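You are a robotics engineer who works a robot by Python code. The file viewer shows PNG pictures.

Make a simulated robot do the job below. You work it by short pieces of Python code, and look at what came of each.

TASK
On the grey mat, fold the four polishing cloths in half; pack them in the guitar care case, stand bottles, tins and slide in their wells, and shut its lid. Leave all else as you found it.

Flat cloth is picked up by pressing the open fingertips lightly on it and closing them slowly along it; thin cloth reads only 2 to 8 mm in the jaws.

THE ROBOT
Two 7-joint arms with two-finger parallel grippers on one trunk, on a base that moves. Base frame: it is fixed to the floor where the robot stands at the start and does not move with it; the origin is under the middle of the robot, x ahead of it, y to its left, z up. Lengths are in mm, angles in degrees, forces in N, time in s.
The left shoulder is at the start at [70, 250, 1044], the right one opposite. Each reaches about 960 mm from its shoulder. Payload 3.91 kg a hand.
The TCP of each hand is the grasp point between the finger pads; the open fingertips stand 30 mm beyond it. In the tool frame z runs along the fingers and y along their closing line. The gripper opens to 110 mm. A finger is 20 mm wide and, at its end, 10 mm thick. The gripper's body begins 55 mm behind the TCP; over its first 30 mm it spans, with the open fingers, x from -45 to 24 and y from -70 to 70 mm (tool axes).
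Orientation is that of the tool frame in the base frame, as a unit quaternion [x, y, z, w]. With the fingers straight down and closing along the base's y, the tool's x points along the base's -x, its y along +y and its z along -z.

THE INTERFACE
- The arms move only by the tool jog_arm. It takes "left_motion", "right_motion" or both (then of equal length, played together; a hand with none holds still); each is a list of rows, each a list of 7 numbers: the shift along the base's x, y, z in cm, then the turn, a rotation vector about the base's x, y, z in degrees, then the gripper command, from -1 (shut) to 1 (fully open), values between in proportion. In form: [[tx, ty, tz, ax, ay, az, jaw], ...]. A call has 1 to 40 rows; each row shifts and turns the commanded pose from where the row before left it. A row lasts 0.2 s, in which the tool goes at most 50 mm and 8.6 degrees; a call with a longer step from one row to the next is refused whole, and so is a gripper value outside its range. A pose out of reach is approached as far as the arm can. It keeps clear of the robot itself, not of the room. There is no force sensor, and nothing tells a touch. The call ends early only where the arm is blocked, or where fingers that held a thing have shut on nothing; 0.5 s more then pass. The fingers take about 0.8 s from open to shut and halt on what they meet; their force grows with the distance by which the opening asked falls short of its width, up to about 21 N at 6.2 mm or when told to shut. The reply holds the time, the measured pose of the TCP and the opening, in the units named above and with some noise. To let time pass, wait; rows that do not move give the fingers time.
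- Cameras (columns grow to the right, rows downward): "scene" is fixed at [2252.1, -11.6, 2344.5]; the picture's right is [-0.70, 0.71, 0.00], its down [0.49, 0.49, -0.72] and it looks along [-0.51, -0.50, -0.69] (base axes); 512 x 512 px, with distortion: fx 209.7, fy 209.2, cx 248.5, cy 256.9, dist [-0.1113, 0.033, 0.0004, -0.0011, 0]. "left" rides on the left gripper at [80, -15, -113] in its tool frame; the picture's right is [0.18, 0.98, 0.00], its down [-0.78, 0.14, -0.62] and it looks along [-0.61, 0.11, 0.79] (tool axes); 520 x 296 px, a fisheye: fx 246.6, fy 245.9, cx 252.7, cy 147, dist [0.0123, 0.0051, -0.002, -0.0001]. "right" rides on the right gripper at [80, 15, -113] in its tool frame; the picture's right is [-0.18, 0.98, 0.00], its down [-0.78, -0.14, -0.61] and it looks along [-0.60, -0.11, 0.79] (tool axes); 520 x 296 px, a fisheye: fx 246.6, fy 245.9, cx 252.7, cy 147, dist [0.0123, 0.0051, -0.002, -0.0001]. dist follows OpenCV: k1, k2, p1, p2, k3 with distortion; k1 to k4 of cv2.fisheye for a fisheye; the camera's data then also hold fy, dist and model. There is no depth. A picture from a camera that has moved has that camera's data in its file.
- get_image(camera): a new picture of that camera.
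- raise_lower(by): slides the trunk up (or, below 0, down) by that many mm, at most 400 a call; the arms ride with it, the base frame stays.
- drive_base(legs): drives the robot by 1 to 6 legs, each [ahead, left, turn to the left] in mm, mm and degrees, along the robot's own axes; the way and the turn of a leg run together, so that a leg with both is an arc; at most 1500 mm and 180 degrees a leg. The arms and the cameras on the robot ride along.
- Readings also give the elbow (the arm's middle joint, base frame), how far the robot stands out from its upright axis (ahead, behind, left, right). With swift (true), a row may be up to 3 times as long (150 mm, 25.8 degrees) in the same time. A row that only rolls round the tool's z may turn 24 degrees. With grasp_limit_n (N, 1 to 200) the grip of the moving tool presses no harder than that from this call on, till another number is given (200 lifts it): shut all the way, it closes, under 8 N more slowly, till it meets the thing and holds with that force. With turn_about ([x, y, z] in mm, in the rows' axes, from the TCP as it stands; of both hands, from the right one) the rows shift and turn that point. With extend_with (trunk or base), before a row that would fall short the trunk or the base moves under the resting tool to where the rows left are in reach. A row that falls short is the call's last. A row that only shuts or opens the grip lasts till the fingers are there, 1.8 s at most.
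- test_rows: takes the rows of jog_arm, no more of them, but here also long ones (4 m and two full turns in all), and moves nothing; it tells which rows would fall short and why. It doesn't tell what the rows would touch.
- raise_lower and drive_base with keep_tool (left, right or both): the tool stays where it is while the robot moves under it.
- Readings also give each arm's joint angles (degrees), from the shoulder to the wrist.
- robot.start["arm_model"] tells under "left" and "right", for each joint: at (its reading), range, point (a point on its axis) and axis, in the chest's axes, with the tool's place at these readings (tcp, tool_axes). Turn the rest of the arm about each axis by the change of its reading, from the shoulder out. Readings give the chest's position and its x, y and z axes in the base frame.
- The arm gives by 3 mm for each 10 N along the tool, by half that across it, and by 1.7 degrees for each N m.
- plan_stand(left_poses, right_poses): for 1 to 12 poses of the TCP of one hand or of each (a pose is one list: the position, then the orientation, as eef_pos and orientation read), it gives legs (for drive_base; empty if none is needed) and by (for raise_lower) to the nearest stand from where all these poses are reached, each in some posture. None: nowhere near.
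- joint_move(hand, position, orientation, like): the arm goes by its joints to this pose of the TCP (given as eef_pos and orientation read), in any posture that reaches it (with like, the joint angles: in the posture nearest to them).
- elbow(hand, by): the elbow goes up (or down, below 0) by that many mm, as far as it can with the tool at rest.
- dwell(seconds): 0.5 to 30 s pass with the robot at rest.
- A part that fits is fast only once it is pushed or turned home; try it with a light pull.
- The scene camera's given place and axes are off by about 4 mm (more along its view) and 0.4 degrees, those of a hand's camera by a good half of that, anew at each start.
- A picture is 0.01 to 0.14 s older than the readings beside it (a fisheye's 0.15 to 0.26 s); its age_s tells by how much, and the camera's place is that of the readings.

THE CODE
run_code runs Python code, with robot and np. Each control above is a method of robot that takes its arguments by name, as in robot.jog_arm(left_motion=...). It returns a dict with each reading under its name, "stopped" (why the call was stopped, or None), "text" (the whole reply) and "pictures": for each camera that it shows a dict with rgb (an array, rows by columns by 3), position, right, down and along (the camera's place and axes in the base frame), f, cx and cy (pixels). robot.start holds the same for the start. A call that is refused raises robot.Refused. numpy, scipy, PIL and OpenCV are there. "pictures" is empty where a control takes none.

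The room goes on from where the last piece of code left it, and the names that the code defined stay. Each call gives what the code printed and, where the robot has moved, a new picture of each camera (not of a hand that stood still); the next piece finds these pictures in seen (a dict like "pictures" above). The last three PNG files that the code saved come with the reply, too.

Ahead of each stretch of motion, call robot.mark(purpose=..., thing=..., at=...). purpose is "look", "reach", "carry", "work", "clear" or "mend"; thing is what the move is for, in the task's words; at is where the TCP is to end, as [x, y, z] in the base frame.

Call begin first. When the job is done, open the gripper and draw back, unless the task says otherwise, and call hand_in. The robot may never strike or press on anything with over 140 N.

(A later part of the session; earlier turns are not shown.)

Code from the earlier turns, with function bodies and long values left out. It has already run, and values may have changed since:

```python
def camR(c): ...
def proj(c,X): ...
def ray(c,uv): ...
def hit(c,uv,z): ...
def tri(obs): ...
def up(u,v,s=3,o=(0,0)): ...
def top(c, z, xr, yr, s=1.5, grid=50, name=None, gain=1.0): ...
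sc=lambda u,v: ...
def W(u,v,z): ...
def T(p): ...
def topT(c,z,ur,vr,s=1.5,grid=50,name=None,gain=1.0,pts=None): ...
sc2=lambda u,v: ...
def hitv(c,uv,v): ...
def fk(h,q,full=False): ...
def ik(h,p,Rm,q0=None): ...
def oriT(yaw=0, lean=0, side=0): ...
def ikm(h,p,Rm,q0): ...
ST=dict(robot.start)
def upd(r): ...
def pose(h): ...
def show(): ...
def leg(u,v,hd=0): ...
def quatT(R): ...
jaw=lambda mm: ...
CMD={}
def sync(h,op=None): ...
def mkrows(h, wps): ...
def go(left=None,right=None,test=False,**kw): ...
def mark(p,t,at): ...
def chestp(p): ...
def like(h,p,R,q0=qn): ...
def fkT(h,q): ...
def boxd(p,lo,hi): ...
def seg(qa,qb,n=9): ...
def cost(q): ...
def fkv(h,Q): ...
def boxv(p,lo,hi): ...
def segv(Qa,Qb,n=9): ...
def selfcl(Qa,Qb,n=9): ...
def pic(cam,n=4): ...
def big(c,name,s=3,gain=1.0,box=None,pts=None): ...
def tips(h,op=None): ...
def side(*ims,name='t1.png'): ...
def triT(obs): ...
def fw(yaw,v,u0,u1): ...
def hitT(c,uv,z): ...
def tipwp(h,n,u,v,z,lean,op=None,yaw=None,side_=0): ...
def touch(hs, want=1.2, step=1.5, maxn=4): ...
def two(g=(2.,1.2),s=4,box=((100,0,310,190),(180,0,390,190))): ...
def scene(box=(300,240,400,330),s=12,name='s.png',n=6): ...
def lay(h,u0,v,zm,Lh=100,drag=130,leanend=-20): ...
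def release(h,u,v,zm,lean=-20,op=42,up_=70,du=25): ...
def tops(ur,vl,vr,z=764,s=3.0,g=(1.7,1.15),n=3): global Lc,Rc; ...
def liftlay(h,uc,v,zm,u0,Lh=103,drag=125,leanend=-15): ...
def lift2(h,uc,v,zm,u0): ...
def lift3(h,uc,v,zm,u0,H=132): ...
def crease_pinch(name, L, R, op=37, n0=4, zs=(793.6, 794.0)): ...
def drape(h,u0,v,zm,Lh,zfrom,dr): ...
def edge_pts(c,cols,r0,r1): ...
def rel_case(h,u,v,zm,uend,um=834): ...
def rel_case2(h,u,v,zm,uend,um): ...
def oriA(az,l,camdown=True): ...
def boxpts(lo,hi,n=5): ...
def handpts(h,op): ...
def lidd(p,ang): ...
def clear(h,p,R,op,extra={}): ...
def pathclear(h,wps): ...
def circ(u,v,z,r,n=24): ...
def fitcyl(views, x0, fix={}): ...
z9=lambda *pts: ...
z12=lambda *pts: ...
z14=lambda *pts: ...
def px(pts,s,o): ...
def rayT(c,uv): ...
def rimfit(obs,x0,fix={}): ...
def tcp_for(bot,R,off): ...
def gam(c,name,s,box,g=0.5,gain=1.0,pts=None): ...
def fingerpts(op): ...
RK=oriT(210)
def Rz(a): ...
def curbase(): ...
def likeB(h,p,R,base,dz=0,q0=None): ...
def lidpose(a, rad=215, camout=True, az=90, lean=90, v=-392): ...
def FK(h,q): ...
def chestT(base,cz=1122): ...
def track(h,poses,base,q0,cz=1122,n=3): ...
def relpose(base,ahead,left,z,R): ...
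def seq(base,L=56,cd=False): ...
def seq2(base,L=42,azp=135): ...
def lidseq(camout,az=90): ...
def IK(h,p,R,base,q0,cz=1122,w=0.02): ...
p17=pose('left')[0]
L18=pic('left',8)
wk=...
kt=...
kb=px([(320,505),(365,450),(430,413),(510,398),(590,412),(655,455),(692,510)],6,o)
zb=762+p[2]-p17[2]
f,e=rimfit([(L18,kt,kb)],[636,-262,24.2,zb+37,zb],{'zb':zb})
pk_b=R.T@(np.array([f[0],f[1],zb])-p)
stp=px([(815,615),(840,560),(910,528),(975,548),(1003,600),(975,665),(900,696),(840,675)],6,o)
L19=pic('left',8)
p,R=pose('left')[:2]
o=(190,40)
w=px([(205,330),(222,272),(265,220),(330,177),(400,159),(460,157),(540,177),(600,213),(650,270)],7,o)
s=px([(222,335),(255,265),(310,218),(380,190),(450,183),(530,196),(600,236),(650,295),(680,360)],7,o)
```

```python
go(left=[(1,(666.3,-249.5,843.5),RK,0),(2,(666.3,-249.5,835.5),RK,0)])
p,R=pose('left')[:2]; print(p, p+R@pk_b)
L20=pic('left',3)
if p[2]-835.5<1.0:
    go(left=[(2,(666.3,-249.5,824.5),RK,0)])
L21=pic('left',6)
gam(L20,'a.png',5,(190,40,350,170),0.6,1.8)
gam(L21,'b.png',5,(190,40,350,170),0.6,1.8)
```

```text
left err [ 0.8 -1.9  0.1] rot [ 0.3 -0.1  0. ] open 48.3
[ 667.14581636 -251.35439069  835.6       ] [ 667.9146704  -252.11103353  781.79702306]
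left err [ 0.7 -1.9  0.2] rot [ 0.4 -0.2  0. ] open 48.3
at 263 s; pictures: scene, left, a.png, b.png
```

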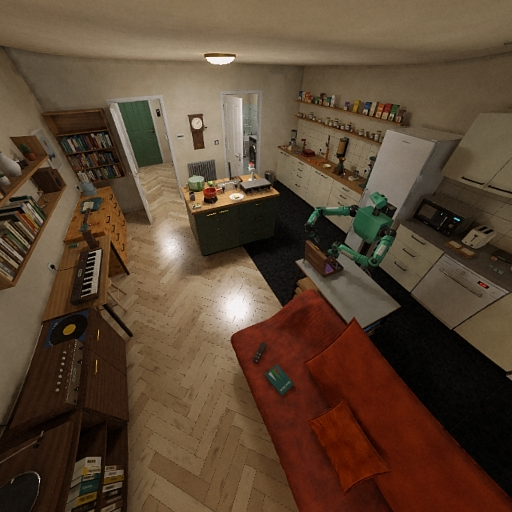

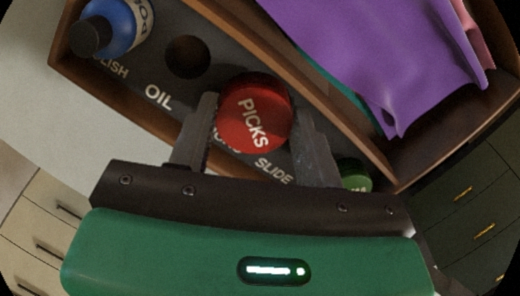

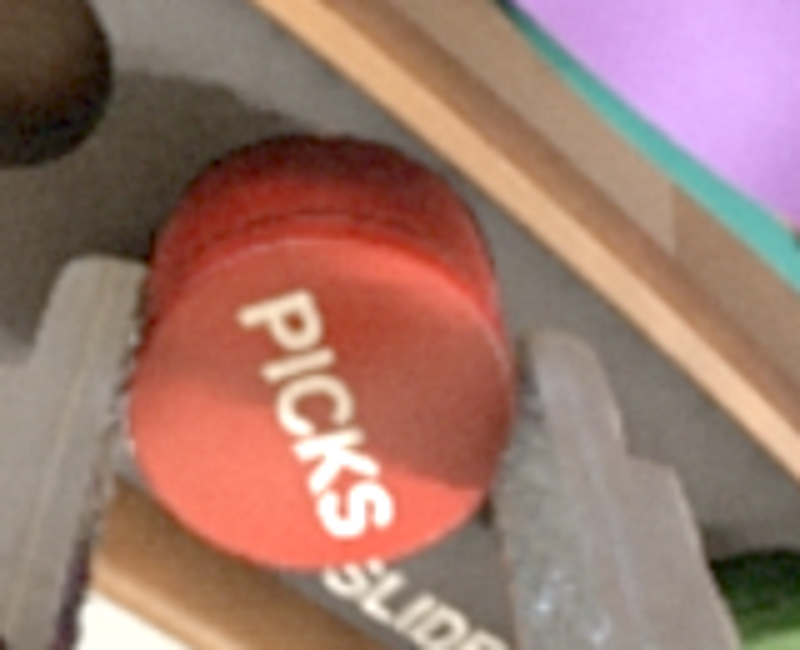

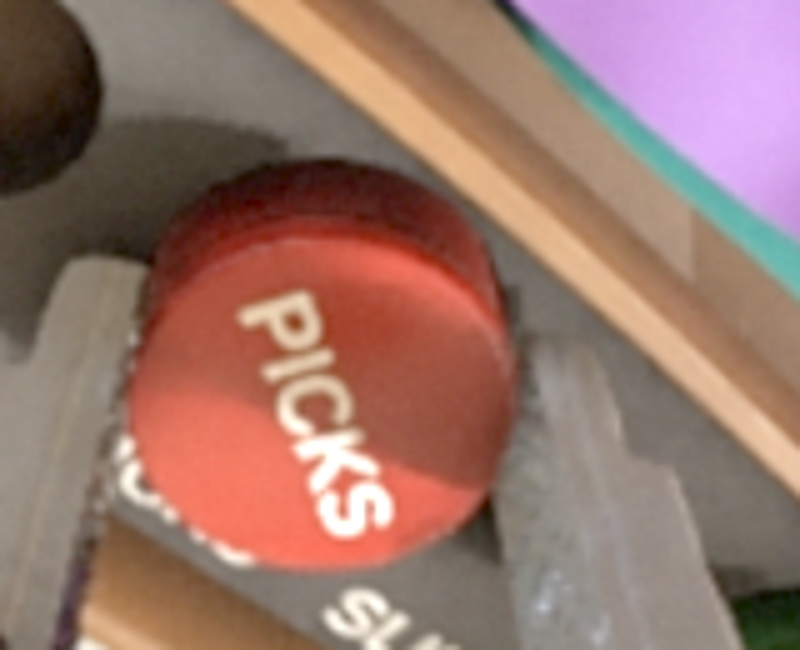

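```python
PL=np.array([455,45,920.])
wl=[(2,(666.3,-249.5,880),RK,53),(3,(600,-150,908),oriT(200),53),(5,PL,oriT(195),53)]
print(IK('left',PL,oriT(195),curbase(),ST['left_joint angles'])[:3])
go(left=wl,test=True)
mark('clear','picks tin',tuple(PL))
go(left=[(1,None,None,53)])
go(left=wl[:1])
L22=pic('left',6)
gam(L22,'a.png',3,(60,0,520,220),0.7,1.5)
```

```text
(array([ 76.07243694,  84.38765109, -78.14986693, 138.85524055,
       -92.29480458,  89.88889364,  69.73258069]), np.float64(0.01463651948212469), np.float64(5.144759451971538))
{'left_motion': (10, np.float64(6.4), np.float64(3.3))}
every row is in reach
left err [ 0.6 -2.3  0.3] rot [ 0.4 -0.2  0. ] open 53.1
left err [ 0.5 -2.2  0.7] rot [ 0.4 -0.2  0.1] open 53.1
at 265 s; pictures: scene, left, a.png
```

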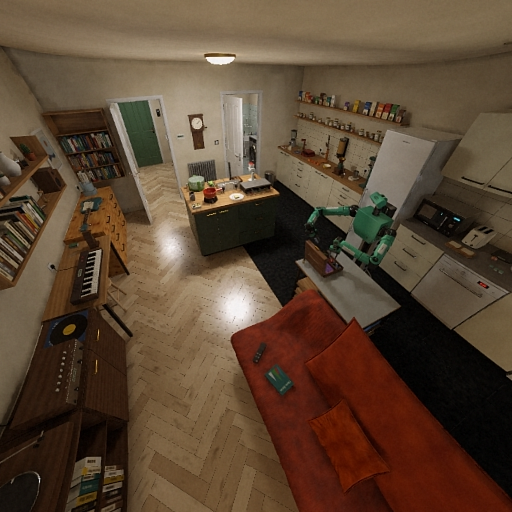

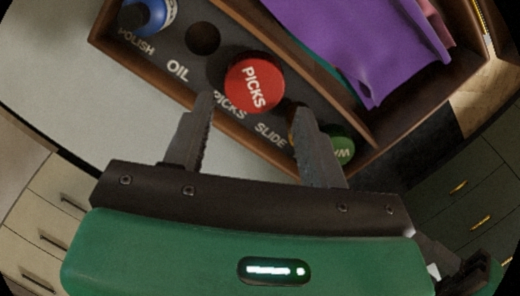

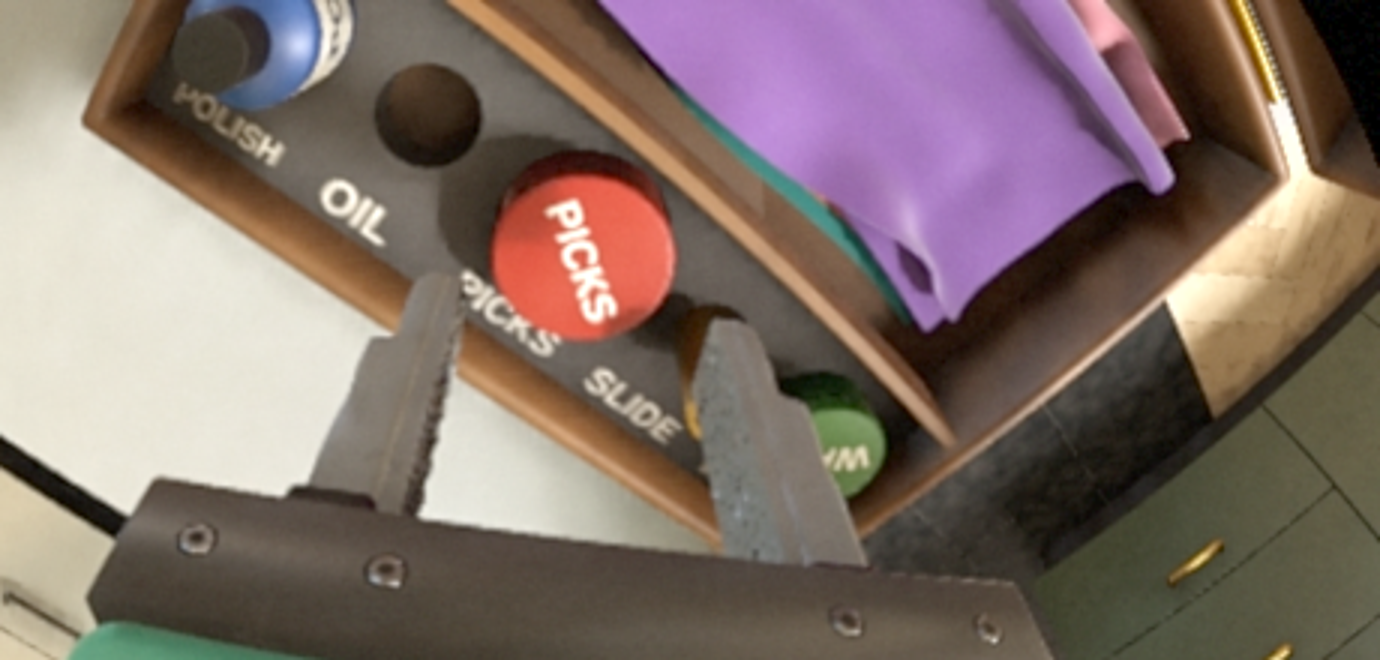

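```python
PL=np.array([478,38,908.])
go(left=[(3,(605,-150,905),oriT(203),53),(5,PL,oriT(195),53)])
show()
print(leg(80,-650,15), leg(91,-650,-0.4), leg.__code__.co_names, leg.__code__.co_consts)
print(ST['stands out'])
```

```text
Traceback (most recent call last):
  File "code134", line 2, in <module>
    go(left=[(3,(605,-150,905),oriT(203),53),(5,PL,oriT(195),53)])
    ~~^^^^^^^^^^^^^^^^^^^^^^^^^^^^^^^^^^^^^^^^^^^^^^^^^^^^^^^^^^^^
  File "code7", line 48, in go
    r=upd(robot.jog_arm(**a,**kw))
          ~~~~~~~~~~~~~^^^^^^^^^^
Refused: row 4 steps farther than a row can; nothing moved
at 265 s; pictures: scene
```

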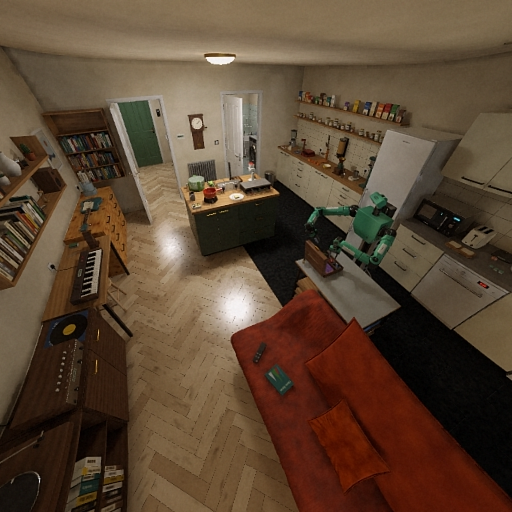

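```python
print(CMD['left'][0])
wl=[(4,(605,-150,905),oriT(203),53),(7,PL,oriT(195),53)]
go(left=wl,test=True)
go(left=wl)
show()
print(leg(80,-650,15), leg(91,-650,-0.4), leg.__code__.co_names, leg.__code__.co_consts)
print(ST['stands out'])
```

```text
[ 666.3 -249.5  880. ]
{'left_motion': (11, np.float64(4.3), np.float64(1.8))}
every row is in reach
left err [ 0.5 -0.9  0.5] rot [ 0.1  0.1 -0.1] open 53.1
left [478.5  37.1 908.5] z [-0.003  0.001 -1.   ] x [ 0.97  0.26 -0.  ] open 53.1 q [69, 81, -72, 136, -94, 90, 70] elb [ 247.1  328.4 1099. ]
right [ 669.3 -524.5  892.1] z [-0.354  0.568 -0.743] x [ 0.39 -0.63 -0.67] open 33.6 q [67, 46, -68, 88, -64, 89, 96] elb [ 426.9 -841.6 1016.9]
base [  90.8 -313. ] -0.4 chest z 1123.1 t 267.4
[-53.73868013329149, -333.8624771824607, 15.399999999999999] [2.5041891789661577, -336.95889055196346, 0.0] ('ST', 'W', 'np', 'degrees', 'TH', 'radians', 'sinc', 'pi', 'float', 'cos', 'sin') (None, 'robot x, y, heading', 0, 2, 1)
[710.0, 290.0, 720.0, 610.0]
at 267 s; pictures: scene, left
```

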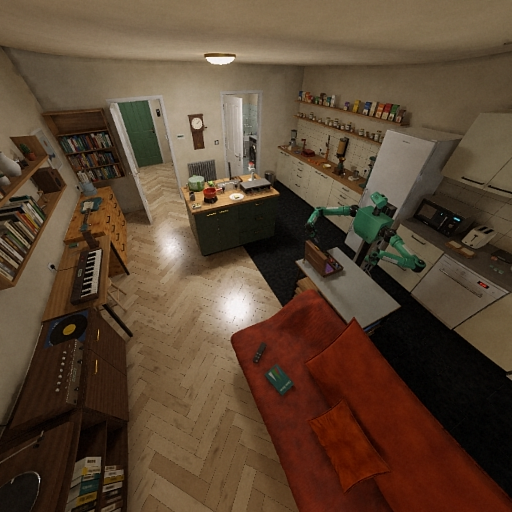

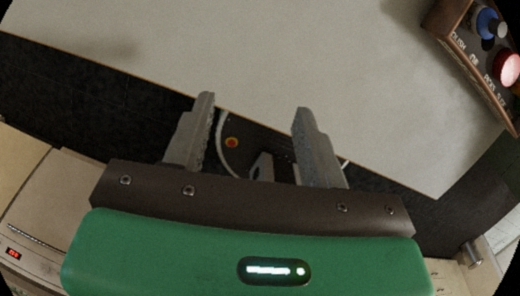

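```python
def legfrom(b,t):
    dh=t[2]-b[2]; a=np.radians(dh); d=np.array(t[:2],float)-b[:2]
    M=Rz(b[2]+dh/2)[:2,:2]; l=M.T@d/np.sinc(a/2/np.pi)
    return [float(l[0]),float(l[1]),float(dh)]
def sweep(b,l,n=10):
    out=[]
    for k in range(1,n+1):
        f=k/n; a=np.radians(l[2]*f)
        d=Rz(b[2]+l[2]*f/2)[:2,:2]@np.array(l[:2])*f*np.sinc(a/2/np.pi)
        out.append(np.array([b[0]+d[0],b[1]+d[1],b[2]+l[2]*f]))
    return out
b0=curbase(); t1_=np.array([72,-610,4.]); t2_=np.array([480,-850,50.])
legs=[legfrom(b0,t1_),legfrom(t1_,t2_)]; print(legs, leg(*t1_))
def rel(p): return Rz(-b0[2])@(np.array(p,float)-[b0[0],b0[1],0])
rl={h:(rel(pose(h)[0]),Rz(-b0[2])@pose(h)[1]) for h in ('left','right')}
for b in sweep(b0,legs[0],3)+sweep(t1_,legs[1],8):
    d=np.array([max(408-b[0],0),min(b[1]+433,0)])
    s=f'{b.round()} corner {np.linalg.norm(d):.0f}'
    for h in rl:
        p=Rz(b[2])@rl[h][0]+[b[0],b[1],0]; s+=f' {h} {p.round()} {clear(h,p,Rz(b[2])@rl[h][1],50)}'
    print(s)
```

```text
[[-28.1266296797706, -296.3357378060515, 4.400000000000002], [261.54079130705725, -409.99252174515925, 46.0]] [-28.173886972577176, -296.3023906369281, 4.399999999999999]
[  82. -412.    1.] corner 326 left [461. -52. 908.] {'tip': (398, 154, 878), 'finger': (399, 163, 900), 'body': (389, 193, 963), 'cam': (346, 214, 1003), 'wrist': (397, 257, 1043)} right [ 666. -608.  892.] {'tip': (260, 179, 863), 'finger': (258, 193, 879), 'body': (256, 236, 916), 'cam': (325, 307, 892), 'wrist': (293, 316, 964)}
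[  76. -511.    3.] corner 341 left [ 445. -141.  908.] {'tip': (411, 166, 878), 'finger': (413, 174, 900), 'body': (403, 202, 963), 'cam': (353, 205, 1003), 'wrist': (410, 262, 1043)} right [ 664. -692.  892.] {'tip': (321, 258, 863), 'finger': (321, 271, 879), 'body': (321, 304, 916), 'cam': (398, 383, 892), 'wrist': (362, 381, 964)}
[  72. -610.    4.] corner 380 left [ 432. -231.  908.] {'tip': (424, 177, 878), 'finger': (425, 185, 900), 'body': (415, 210, 963), 'cam': (367, 210, 1003), 'wrist': (423, 268, 1043)} right [ 665. -776.  892.] {'tip': (390, 340, 863), 'finger': (391, 351, 879), 'body': (391, 378, 916), 'cam': (473, 461, 892), 'wrist': (435, 451, 964)}
[ 111. -657.   10.] corner 372 left [ 430. -244.  908.] {'tip': (422, 176, 878), 'finger': (423, 183, 900), 'body': (412, 208, 963), 'cam': (371, 212, 1003), 'wrist': (421, 267, 1043)} right [ 717. -763.  892.] {'tip': (355, 326, 863), 'finger': (356, 336, 879), 'body': (354, 361, 916), 'cam': (437, 442, 892), 'wrist': (398, 434, 964)}
[ 154. -700.   16.] corner 369 left [ 431. -257.  908.] {'tip': (419, 173, 878), 'finger': (420, 180, 900), 'body': (409, 205, 963), 'cam': (375, 214, 1003), 'wrist': (420, 266, 1043)} right [ 768. -745.  892.] {'tip': (320, 307, 863), 'finger': (320, 316, 879), 'body': (317, 341, 916), 'cam': (401, 418, 892), 'wrist': (360, 411, 964)}
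[ 201. -738.   21.] corner 369 left [ 432. -270.  908.] {'tip': (416, 170, 878), 'finger': (416, 176, 900), 'body': (405, 202, 963), 'cam': (379, 215, 1003), 'wrist': (417, 265, 1043)} right [ 816. -721.  892.] {'tip': (284, 284, 863), 'finger': (285, 292, 879), 'body': (281, 317, 916), 'cam': (366, 390, 892), 'wrist': (323, 386, 964)}
[ 252. -772.   27.] corner 373 left [ 435. -282.  908.] {'tip': (411, 165, 878), 'finger': (410, 172, 900), 'body': (401, 198, 963), 'cam': (382, 217, 1003), 'wrist': (414, 264, 1043)} right [ 862. -693.  892.] {'tip': (250, 257, 863), 'finger': (250, 264, 879), 'body': (245, 291, 916), 'cam': (330, 363, 892), 'wrist': (287, 363, 964)}
[ 305. -800.   33.] corner 381 left [ 439. -295.  908.] {'tip': (405, 160, 878), 'finger': (404, 166, 900), 'body': (396, 194, 963), 'cam': (385, 218, 1003), 'wrist': (410, 262, 1043)} right [ 905. -660.  892.] {'tip': (217, 229, 863), 'finger': (216, 236, 879), 'body': (210, 268, 916), 'cam': (292, 340, 892), 'wrist': (247, 343, 964)}
[ 362. -822.   38.] corner 392 left [ 444. -306.  908.] {'tip': (399, 154, 878), 'finger': (397, 161, 900), 'body': (389, 190, 963), 'cam': (387, 219, 1003), 'wrist': (406, 260, 1043)} right [ 945. -624.  892.] {'tip': (181, 203, 863), 'finger': (180, 213, 879), 'body': (171, 250, 916), 'cam': (257, 322, 892), 'wrist': (208, 328, 964)}
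[ 420. -839.   44.] corner 406 left [ 450. -318.  908.] {'tip': (392, 148, 878), 'finger': (390, 154, 900), 'body': (382, 186, 963), 'cam': (389, 220, 1003), 'wrist': (401, 258, 1043)} right [ 980. -583.  892.] {'tip': (145, 184, 863), 'finger': (145, 196, 879), 'body': (135, 238, 916), 'cam': (227, 309, 892), 'wrist': (173, 318, 964)}
[ 480. -850.   50.] corner 417 left [ 457. -328.  908.] {'tip': (384, 141, 878), 'finger': (381, 147, 900), 'body': (374, 182, 963), 'cam': (390, 221, 1003), 'wrist': (395, 255, 1043)} right [1012. -539.  892.] {'tip': (115, 172, 863), 'finger': (117, 187, 879), 'body': (106, 234, 916), 'cam': (206, 303, 892), 'wrist': (147, 315, 964)}
at 267 s; pictures: none, as the robot has not moved
```

```python
mark('reach','oil bottle',(1012,-539,892))
r=upd(robot.drive_base(legs=legs)); print(r['stopped'])
sync('left',53); sync('right',34)
show()
R9=pic('right',6)
gam(R9,'a.png',2.5,(0,0,520,296),0.8,1.3,pts=list(circ(931,-378,762,13.5)))
```

```text
None
left [ 463.7 -322.2  909.3] z [-0.001  0.001 -1.   ] x [0.43 0.9  0.  ] open 53.1 q [69, 81, -72, 136, -94, 90, 70] elb [  89.5 -310.6 1099.1]
right [1016.2 -539.   892. ] z [-0.665  0.096 -0.741] x [ 0.73 -0.1  -0.67] open 33.6 q [67, 47, -68, 88, -64, 89, 96] elb [1100.1 -928.  1018.1]
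base [ 479.6 -837.7] 49.4 chest z 1122.9 t 271.7
Traceback (most recent call last):
  File "code137", line 6, in <module>
    gam(R9,'a.png',2.5,(0,0,520,296),0.8,1.3,pts=list(circ(931,-378,762,13.5)))
    ~~~^^^^^^^^^^^^^^^^^^^^^^^^^^^^^^^^^^^^^^^^^^^^^^^^^^^^^^^^^^^^^^^^^^^^^^^^
  File "code93", line 4, in gam
    big(d,name,s,1.0,box=box,pts=pts)
    ~~~^^^^^^^^^^^^^^^^^^^^^^^^^^^^^^
  File "code15", line 10, in big
    I=I.resize((I.width*s,I.height*s),Image.BICUBIC)
TypeError: 'float' object cannot be interpreted as an integer
at 272 s; pictures: scene, right, left
```

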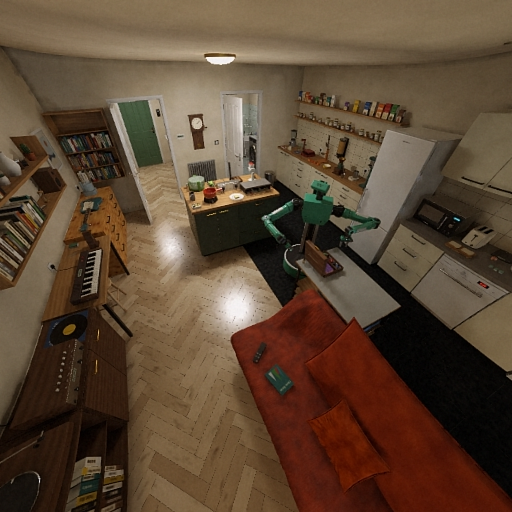

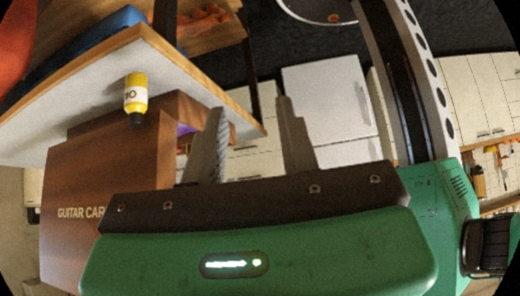

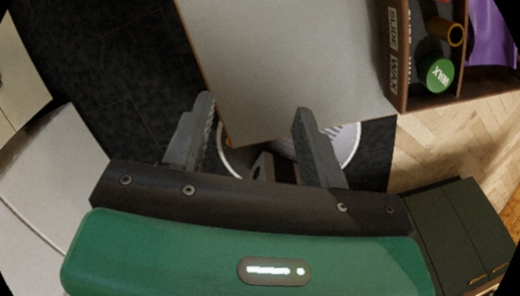

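```python
gam(R9,'a.png',12,(105,60,185,140),0.8,1.2,pts=list(circ(931,-378,762,13.5)))
gam(R9,'b.png',5,(30,10,280,230),0.8,1.3,pts=[(908,-400,803),(867,-400,762),(616,-400,762),(616,-400,809),(867,-400,809),(1003,-433,762),(408,-433,762),(908,-108,803)])
L23=pic('left',6)
gam(L23,'c.png',7,(370,0,520,130),0.7,1.5,pts=[(616,-400,762),(616,-400,809)]+list(circ(666,-361,810,20.6)))
```

```text
at 272 s; pictures: a.png, b.png, c.png
```

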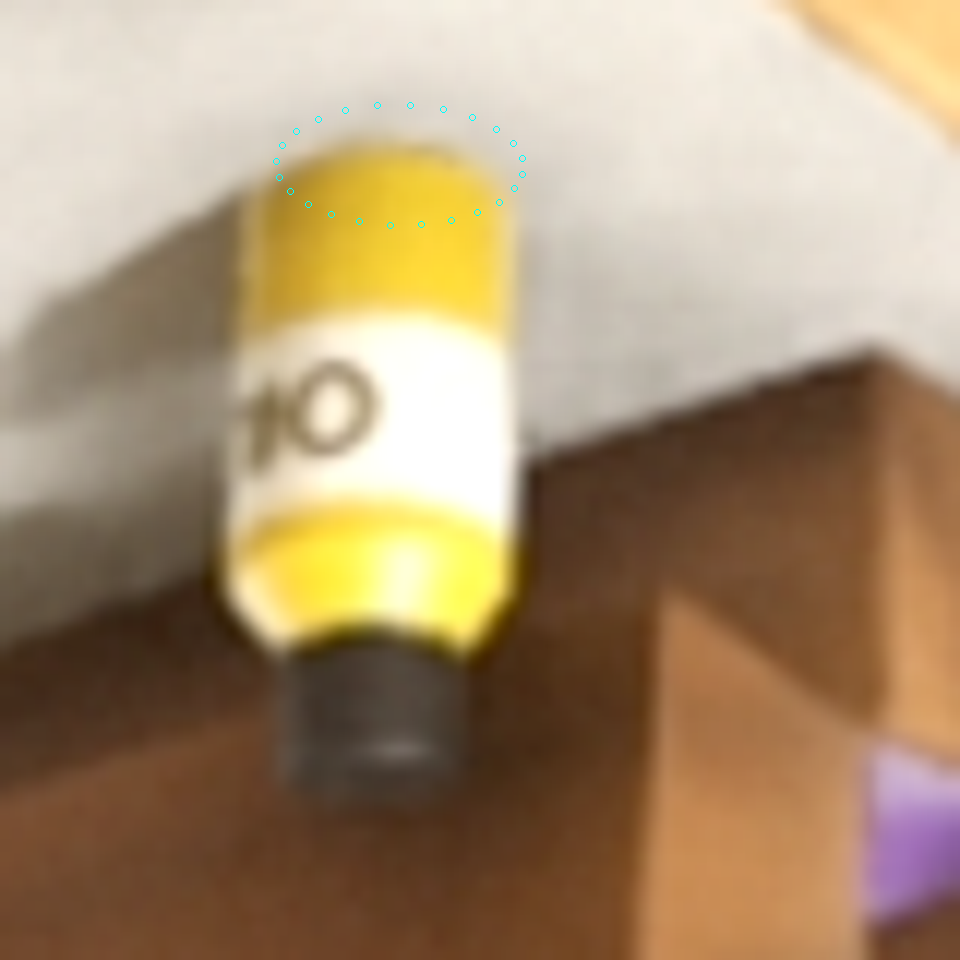

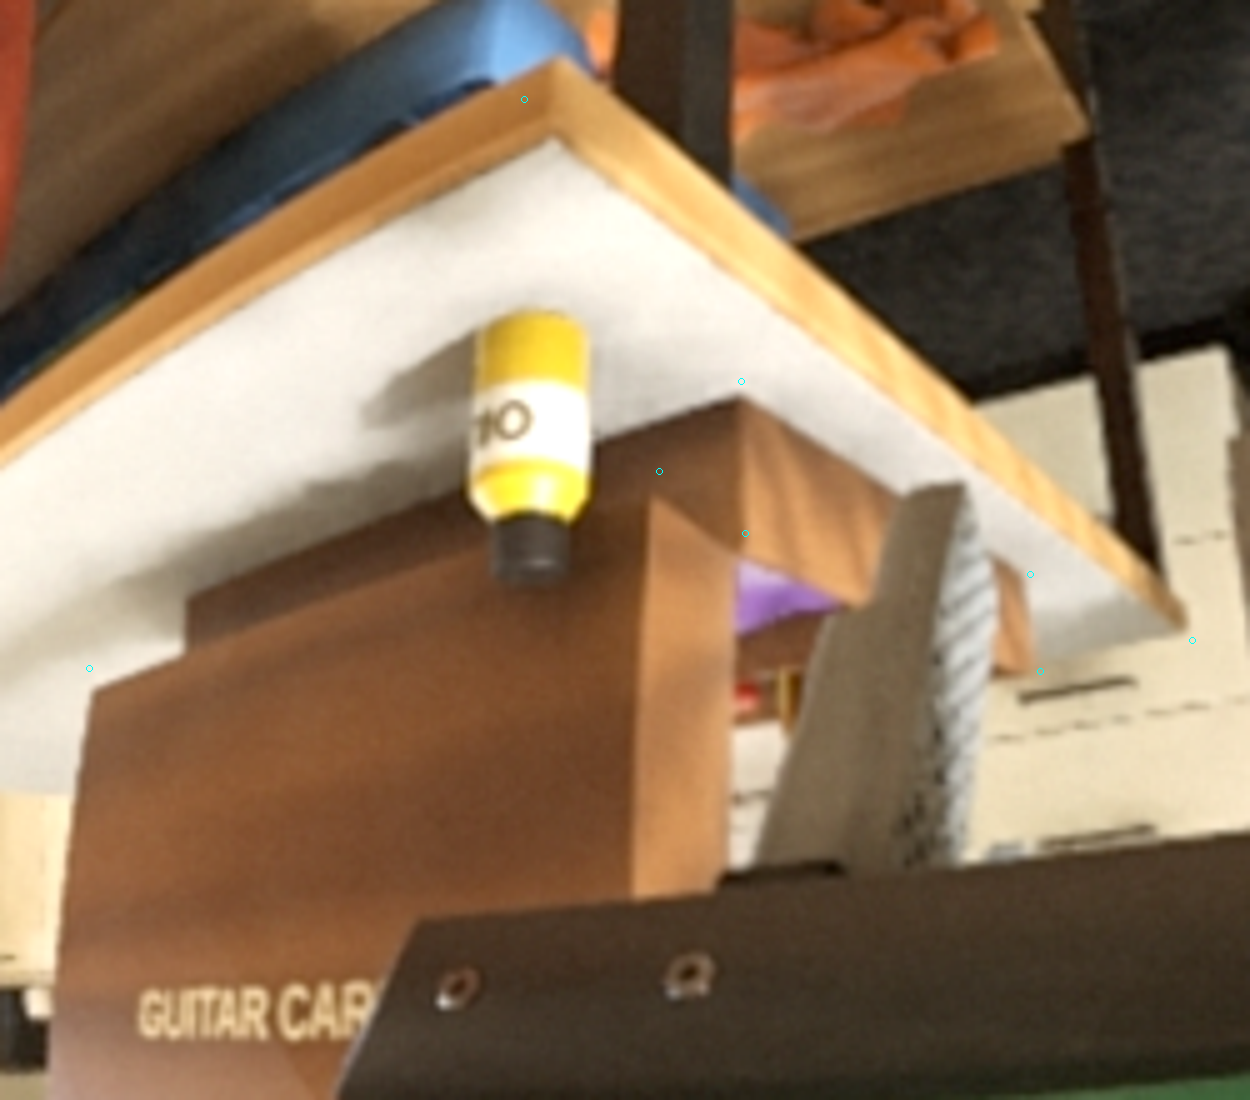

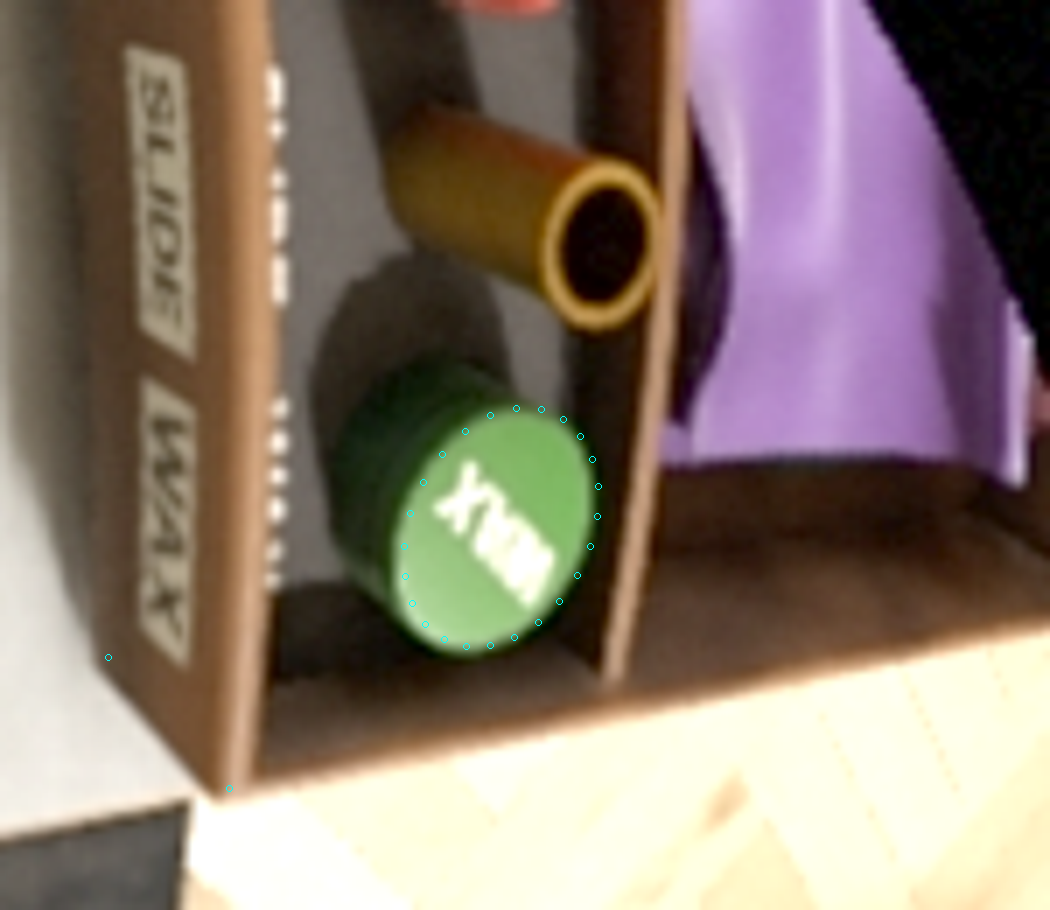

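```python
o=(105,60)
ob=px([(258,195),(300,160),(380,143),(450,155),(505,192)],12,o)
os_=px([(224,572),(260,535),(370,510),(470,528),(518,570)],12,o)
oc=px([(280,778),(320,755),(375,748),(430,755),(466,778),(425,802),(372,808),(320,802)],12,o)
ocb=px([(282,660),(320,635),(375,626),(430,635),(466,660)],12,o)
o2=(30,10)
for z in (763,766,769):
    f,e=rimfit([(R9,os_,ob)],[931,-378,13.7,805,z],{'zb':z}); print(z,f,e)
    print('   cap',rimfit([(R9,oc,ocb)],[931,-378,8,830,815],{'u':f[0]}))
    c=hitT(R9,px([(742,397)],5,o2)[0],z); print('   case corner',c,'table corner',hitT(R9,px([(555,137)],5,o2)[0],z), 'far corner',hitT(R9,px([(188,598)],5,o2)[0],z))
    print('   lid',[hitv(R9,q,c[1]) for q in px([(651,495),(632,890),(737,556),(724,865)],5,o2)])
print(T(R9['position']))
```

```text
763 [ 924.8 -370.7   15.5  804.7  763. ] 0.76
   cap (array([ 924.8, -371.4,    9.8,  827.8,  815. ]), 0.18)
   case corner [ 859.8 -395.6  763. ] table corner [ 990.5 -431.   763. ] far corner [856.2 -99.9 763. ]
   lid [array([ 905.7, -395.6,  807.6]), array([ 920.4, -395.6,  906.7]), array([ 865.1, -395.6,  814. ]), array([ 881.1, -395.6,  900.3])]
766 [ 929.  -374.5   15.2  806.9  766. ] 0.74
   cap (array([ 929. , -375.2,    9.6,  829.6,  817. ]), 0.18)
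   case corner [ 865.3 -399.   766. ] table corner [ 993.5 -433.7  766. ] far corner [ 861.7 -108.8  766. ]
   lid [array([ 910.4, -399. ,  809.8]), array([ 924.7, -399. ,  906.9]), array([ 870.6, -399. ,  816.1]), array([ 886.2, -399. ,  900.7])]
769 [ 933.3 -378.3   14.9  809.1  769. ] 0.73
   cap (array([ 933.3, -379.1,    9.6,  831.4,  814.4]), 2.64)
   case corner [ 870.7 -402.3  769. ] table corner [ 996.4 -436.4  769. ] far corner [ 867.3 -117.8  769. ]
   lid [array([ 914.9, -402.3,  811.9]), array([ 929. , -402.3,  907.2]), array([ 875.8, -402.3,  818.1]), array([ 891.2, -402.3,  901.1])]
[1147.6 -572.7  921.4]
at 272 s; pictures: none, as the robot has not moved
```

```python
RO=oriA(180,42)
CO=np.array([929,-375,826.5]); GO=CO-RO[:,2]*25; preO=GO-RO[:,2]*42
print(GO,preO,clear('right',GO,RO,32))
wr=[(4,(995,-415,888),oriA(178,42),34),(2,preO,RO,34)]
go(right=wr+[(2,GO,RO,34)],test=True)
b=curbase(); q=ST['right_joint angles']
for r in track('right',[('now',)+tuple(pose('right')[:2]),('pre',preO,RO),('G',GO,RO)],b,q): print(r)
```

```text
[ 945.72826516 -375.          845.07862064] [ 973.83175063 -375.          876.29070331] {'tip': (0, 55, 816), 'finger': (10, 75, 832), 'body': (7, 134, 869), 'cam': (98, 188, 845), 'wrist': (46, 214, 917)}
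{'right_motion': (8, np.float64(4.2), np.float64(1.5))}
every row is in reach
('now', [68, 48, -71, 88, -62, 88, 95], 0, 27, [1102, -926, 1026])
('pre', [78, 21, -84, 57, -58, 90, 84], 0, 25, [1051, -741, 1048])
('G', [77, 21, -87, 60, -57, 85, 84], 0, 27, [1049, -741, 1039])
at 272 s; pictures: scene
```

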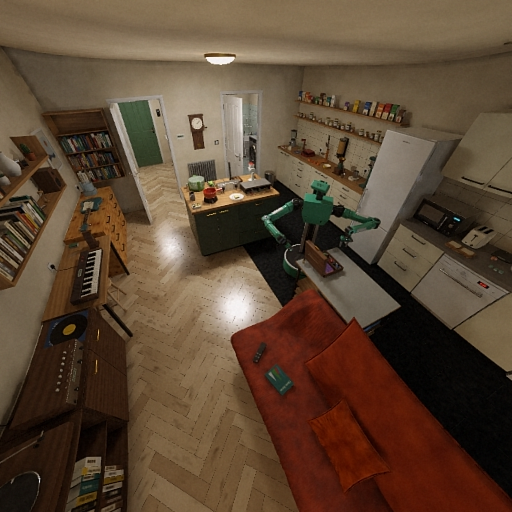

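```python
mark('reach','oil bottle',tuple(GO))
go(right=wr)
show()
R10=pic('right',8)
gam(R10,'a.png',8,(190,0,320,130),0.8,1.2,pts=list(circ(929,-375,766,14.2))+list(circ(929,-375,829.6,9)))
```

```text
right err [-2.   1.6  0.4] rot [-0.2  0.1 -0.1] open 33.6
left [ 461.7 -321.1  908.6] z [ 0.001 -0.001 -1.   ] x [ 0.43  0.9  -0.  ] open 53.1 q [69, 81, -72, 136, -94, 90, 70] elb [  89.5 -310.6 1099.1]
right [ 971.8 -373.4  876.7] z [-0.67  -0.001 -0.742] x [ 0.74 -0.   -0.67] open 33.6 q [74, 19, -72, 56, -68, 95, 86] elb [1040.3 -743.3 1020.1]
base [ 479.6 -837.7] 49.4 chest z 1122.9 t 273.4
at 273 s; pictures: scene, right, a.png
```

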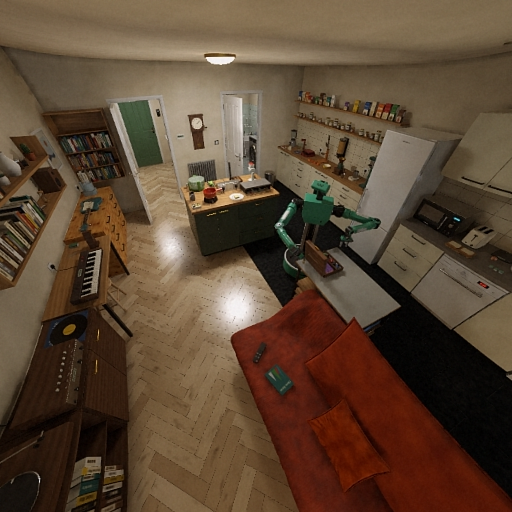

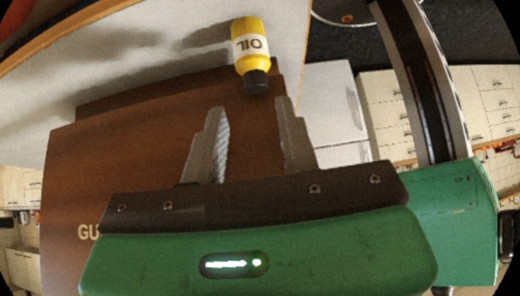

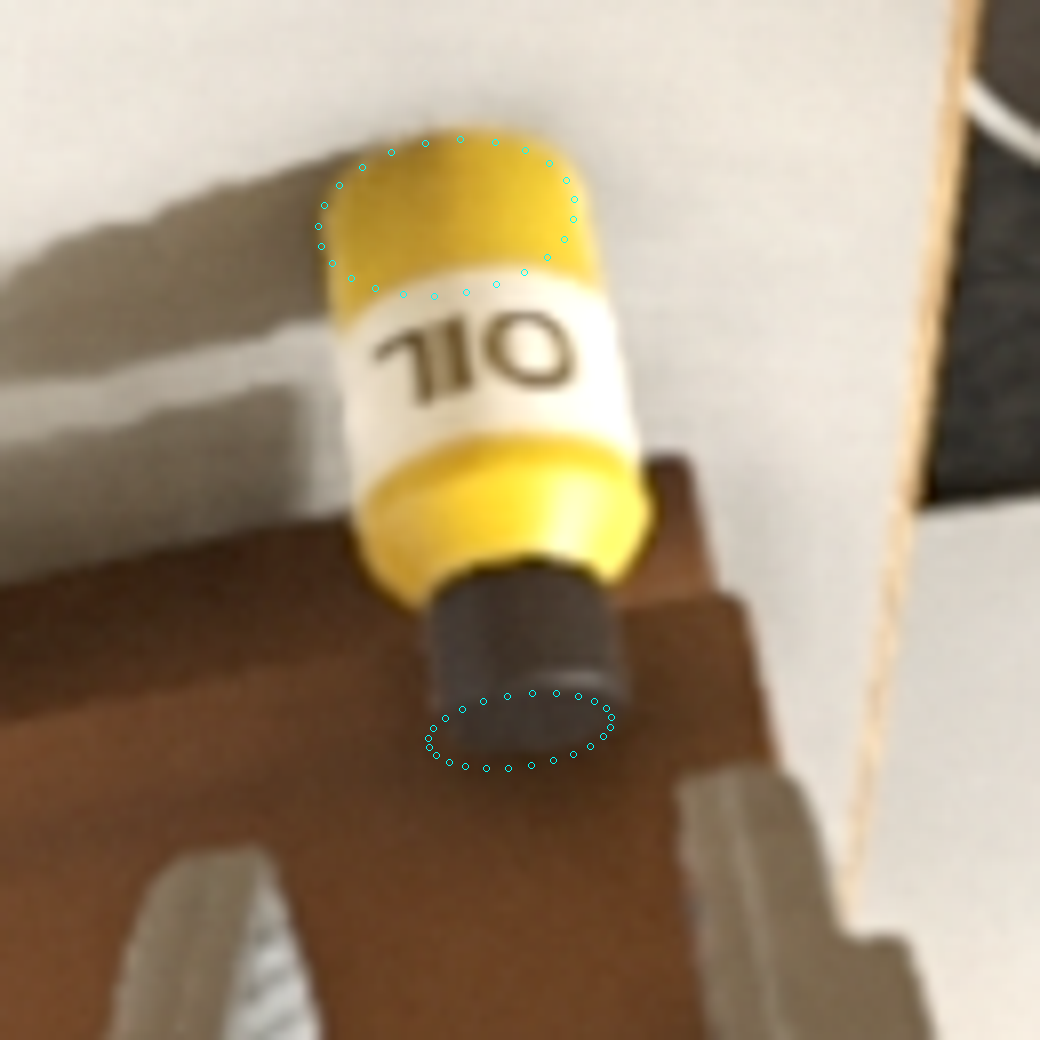

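```python
o=(190,0)
ob2=px([(320,215),(345,168),(400,138),(470,127),(535,137),(580,175)],8,o)
os2=px([(358,525),(390,482),(450,452),(520,440),(590,452),(648,500)],8,o)
oc2=px([(440,730),(470,700),(535,680),(590,680),(630,705),(600,735),(535,754),(475,752)],8,o)
ocb2=px([(428,608),(460,572),(520,556),(575,562),(614,590)],8,o)
print(rimfit([(R9,os_,ob),(R10,os2,ob2)],[931,-378,13.7,805,765]))
print(rimfit([(R9,oc,ocb),(R10,oc2,ocb2)],[931,-378,9,830,816]))
for z in (763,765,767):
    f,e=rimfit([(R10,os2,ob2)],[931,-378,13.7,805,z],{'zb':z}); print(z,f,e, rimfit([(R10,oc2,ocb2)],[931,-378,9,830,816],{'u':f[0]}))
print(triT([(R9,px([(651,495)],5,o2)[0]),(R10,px([(742,595)],8,o)[0])]),triT([(R9,px([(742,397)],5,o2)[0]),(R10,px([(690,455)],8,o)[0])]))
```

```text
(array([ 931.2, -376.2,   15. ,  807.5,  767.2]), 0.73)
(array([ 931.5, -376.9,    9.4,  830.1,  817.5]), 0.85)
763 [ 926.7 -375.9   15.   804.3  763. ] 0.34 (array([ 926.7, -376.6,    9.4,  827.4,  814.1]), 0.27)
765 [ 929.2 -376.    14.8  805.7  765. ] 0.34 (array([ 929.2, -376.8,    9.3,  828.5,  815.4]), 0.26)
767 [ 931.7 -376.2   14.6  807.2  767. ] 0.33 (array([ 931.7, -376.9,    9.1,  829.6,  816.7]), 0.26)
(array([ 911.4, -399.8,  810.1]), [0.2, 0.2]) (array([ 866. , -399.1,  765.5]), [0.5, 0.7])
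at 273 s; pictures: none, as the robot has not moved
```

```python
GO=np.array([949.0,-379.4,844.3])
go(right=[(1,GO-RO[:,2]*18,RO,32),(2,GO,RO,32)])
R11=pic('right',8)
p,R=pose('right')[:2]; print(p,p+R[:,2]*25)
gam(R11,'a.png',8,(190,10,320,150),0.7,1.4,pts=list(circ(930.5,-376.3,766,14.5))+list(circ(930.5,-376.7,829,9.2)))
```

```text
right err [-0.1  0.1  0.5] rot [ 0.  -0.   0.1] open 33.6
[ 948.89204184 -379.32885855  844.8       ] [ 932.1746936  -379.33718435  826.2115574 ]
at 275 s; pictures: scene, right, a.png
```

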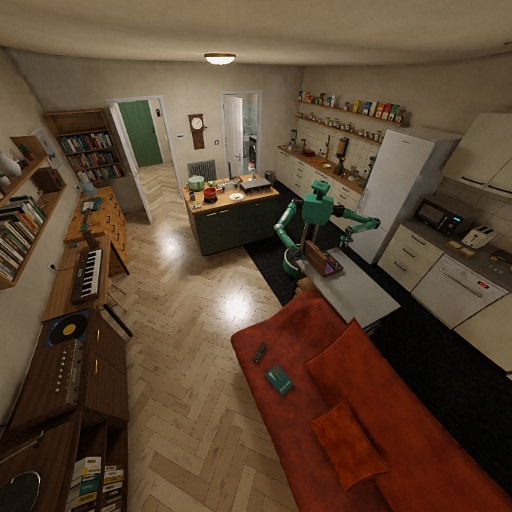

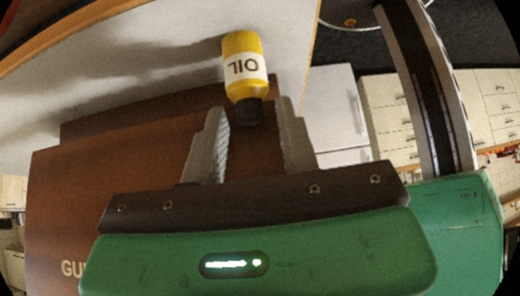

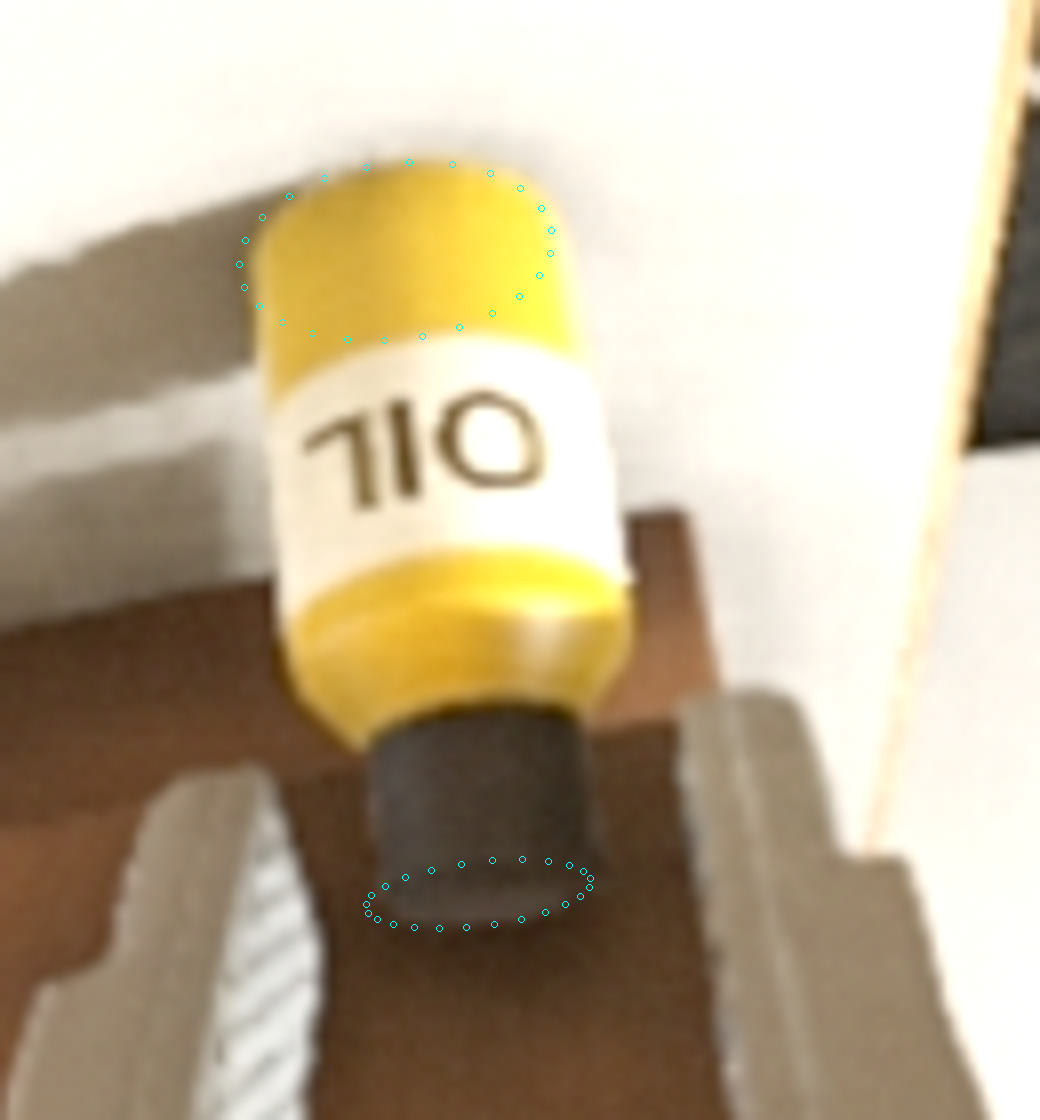

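```python
GO=GO+np.array([-1.8,0.2,-0.6])
go(right=[(1,GO,RO,26),(1,GO,RO,0)],grasp_limit_n=12)
R12=pic('right',8); p12,Rr12=pose('right')[:2]; print(p12)
gam(R12,'a.png',8,(190,10,320,150),0.7,1.2)
```

```text
right err [-0.8 -0.   0.9] rot [ 0.1 -0.2 -0.1] open 17.9
[ 946.38607253 -379.22827126  844.6       ]
at 276 s; pictures: scene, right, a.png
```

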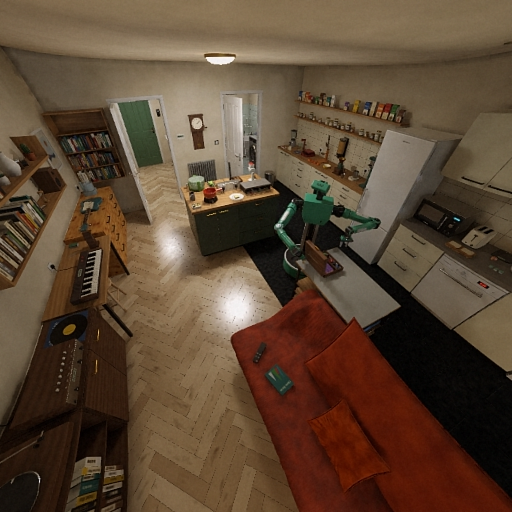

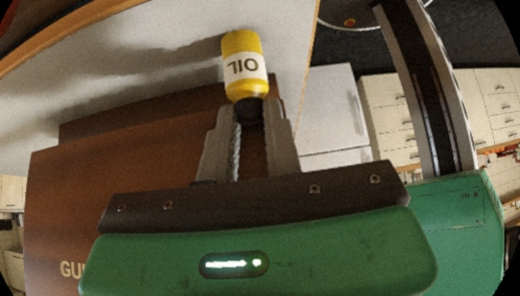

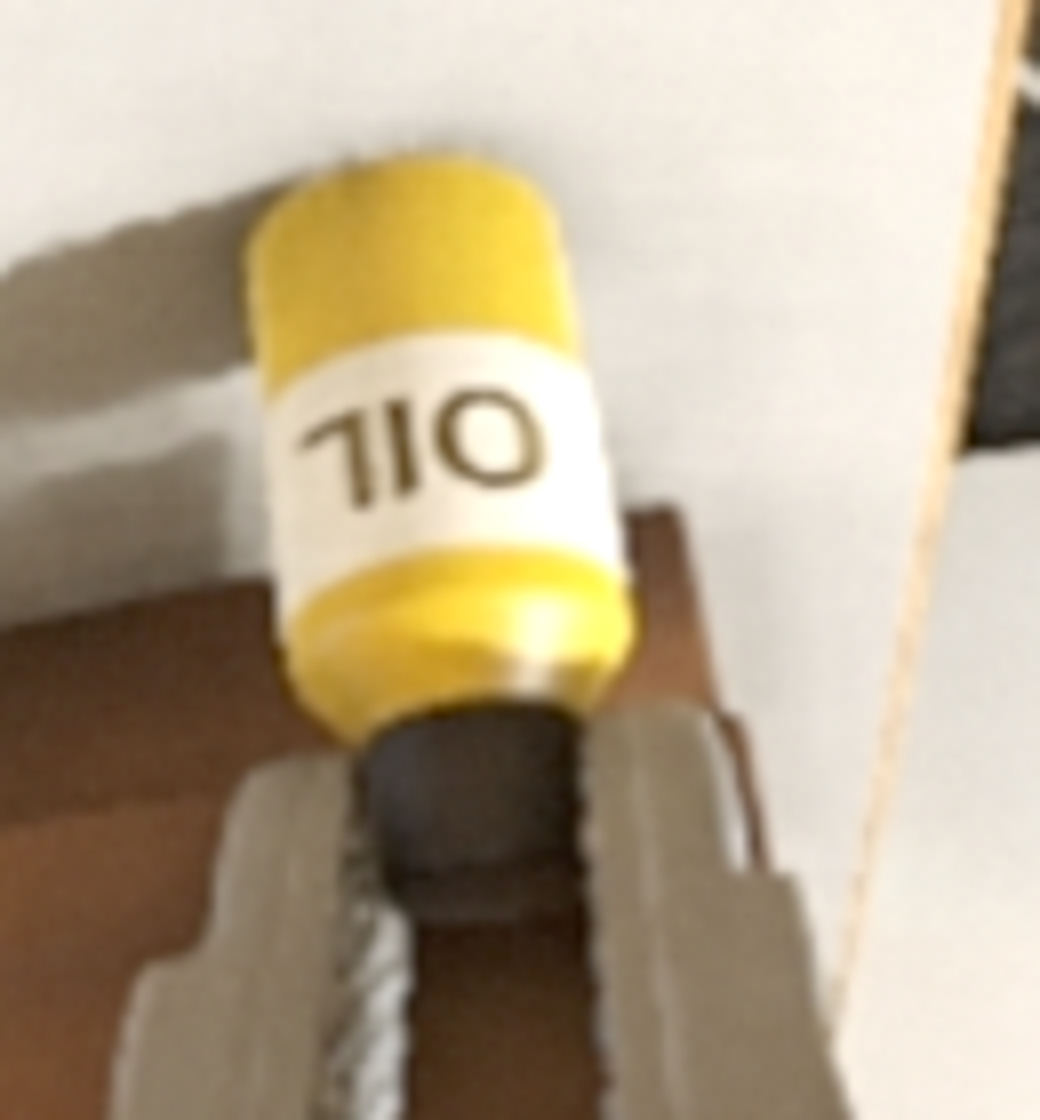

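```python
o=(190,10)
ob3=px([(250,250),(285,200),(350,168),(430,156),(500,170),(550,210)],8,o)
os3=px([(283,640),(320,598),(390,565),(480,550),(570,560),(628,600)],8,o)
oc3=px([(372,745),(410,715),(480,700),(540,701),(580,715)],8,o)
for z in (764,766,768):
    f,e=rimfit([(R12,os3,ob3)],[931,-378,14,805,z],{'zb':z}); print(z,f,e,rimfit([(R12,oc3,[])],[931,-378,9,816,0],{'zb':0,'u':f[0]}))
f,e=rimfit([(R12,os3,ob3)],[931,-378,14,805,766],{'zb':766})
oil_b=Rr12.T@(np.array([f[0],f[1],766])-p12); print(oil_b)
RP=oriA(142,42)
HO=tcp_for((666.5+19,-197.7-15,828),RP,oil_b); print(HO)
wr=[(2,GO+np.array([20,-3,24]),RO,0),(3,(962,-470,900),oriA(172,42),0),(3,(880,-510,912),oriA(163,42),0),(4,(760,-460,916),oriA(150,42),0),(4,(722,-320,916),oriA(144,42),0),(3,HO,RP,0)]
go(right=wr,test=True)
print(pathclear('right',wr))
S=[('now',)+tuple(pose('right')[:2])]+[(str(i),np.array(w[1],float),w[2]) for i,w in enumerate(wr)]+[('put',tcp_for((666.5,-197.7,772),RP,oil_b),RP)]
for r in track('right',S,curbase(),ST['right_joint angles'],n=2): print(r)
```

```text
764 [ 926.2 -377.    14.8  804.1  764. ] 0.54 (array([ 926.2, -378. ,    9.1,  814.7,    0. ]), 0.08)
766 [ 929.  -377.3   14.5  805.4  766. ] 0.53 (array([ 929. , -378.3,    9. ,  815.8,    0. ]), 0.08)
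768 [ 931.8 -377.6   14.2  806.7  768. ] 0.52 (array([ 931.8, -378.6,    8.8,  816.9,    0. ]), 0.08)
[39.39069386 -1.69812162 70.20999479]
[ 698.40757521 -224.93945025  906.53371319]
{'right_motion': (19, np.float64(4.1), np.float64(3.3))}
every row is in reach
[  9  68 823]
('now', [72, 21, -77, 61, -66, 89, 87], 0, 26, [1044, -749, 1008])
('0', [77, 22, -83, 60, -60, 89, 85], 0, 26, [1054, -749, 1039])
('1', [76, 39, -81, 85, -59, 81, 99], 0, 30, [1098, -858, 1050])
('2', [76, 45, -82, 106, -64, 67, 119], 0, 38, [1106, -903, 1054])
('3', [80, 34, -89, 114, -81, 50, 153], 0, 19, [1091, -821, 1067])
('4', [88, 15, -97, 92, -76, 43, 155], 0, 17, [1030, -699, 1107])
('5', [88, 1, -100, 71, -66, 43, 147], 0, 21, [962, -630, 1109])
('put', [83, -4, -101, 65, -68, 41, 144], 0, 19, [936, -614, 1071])
at 276 s; pictures: scene
```

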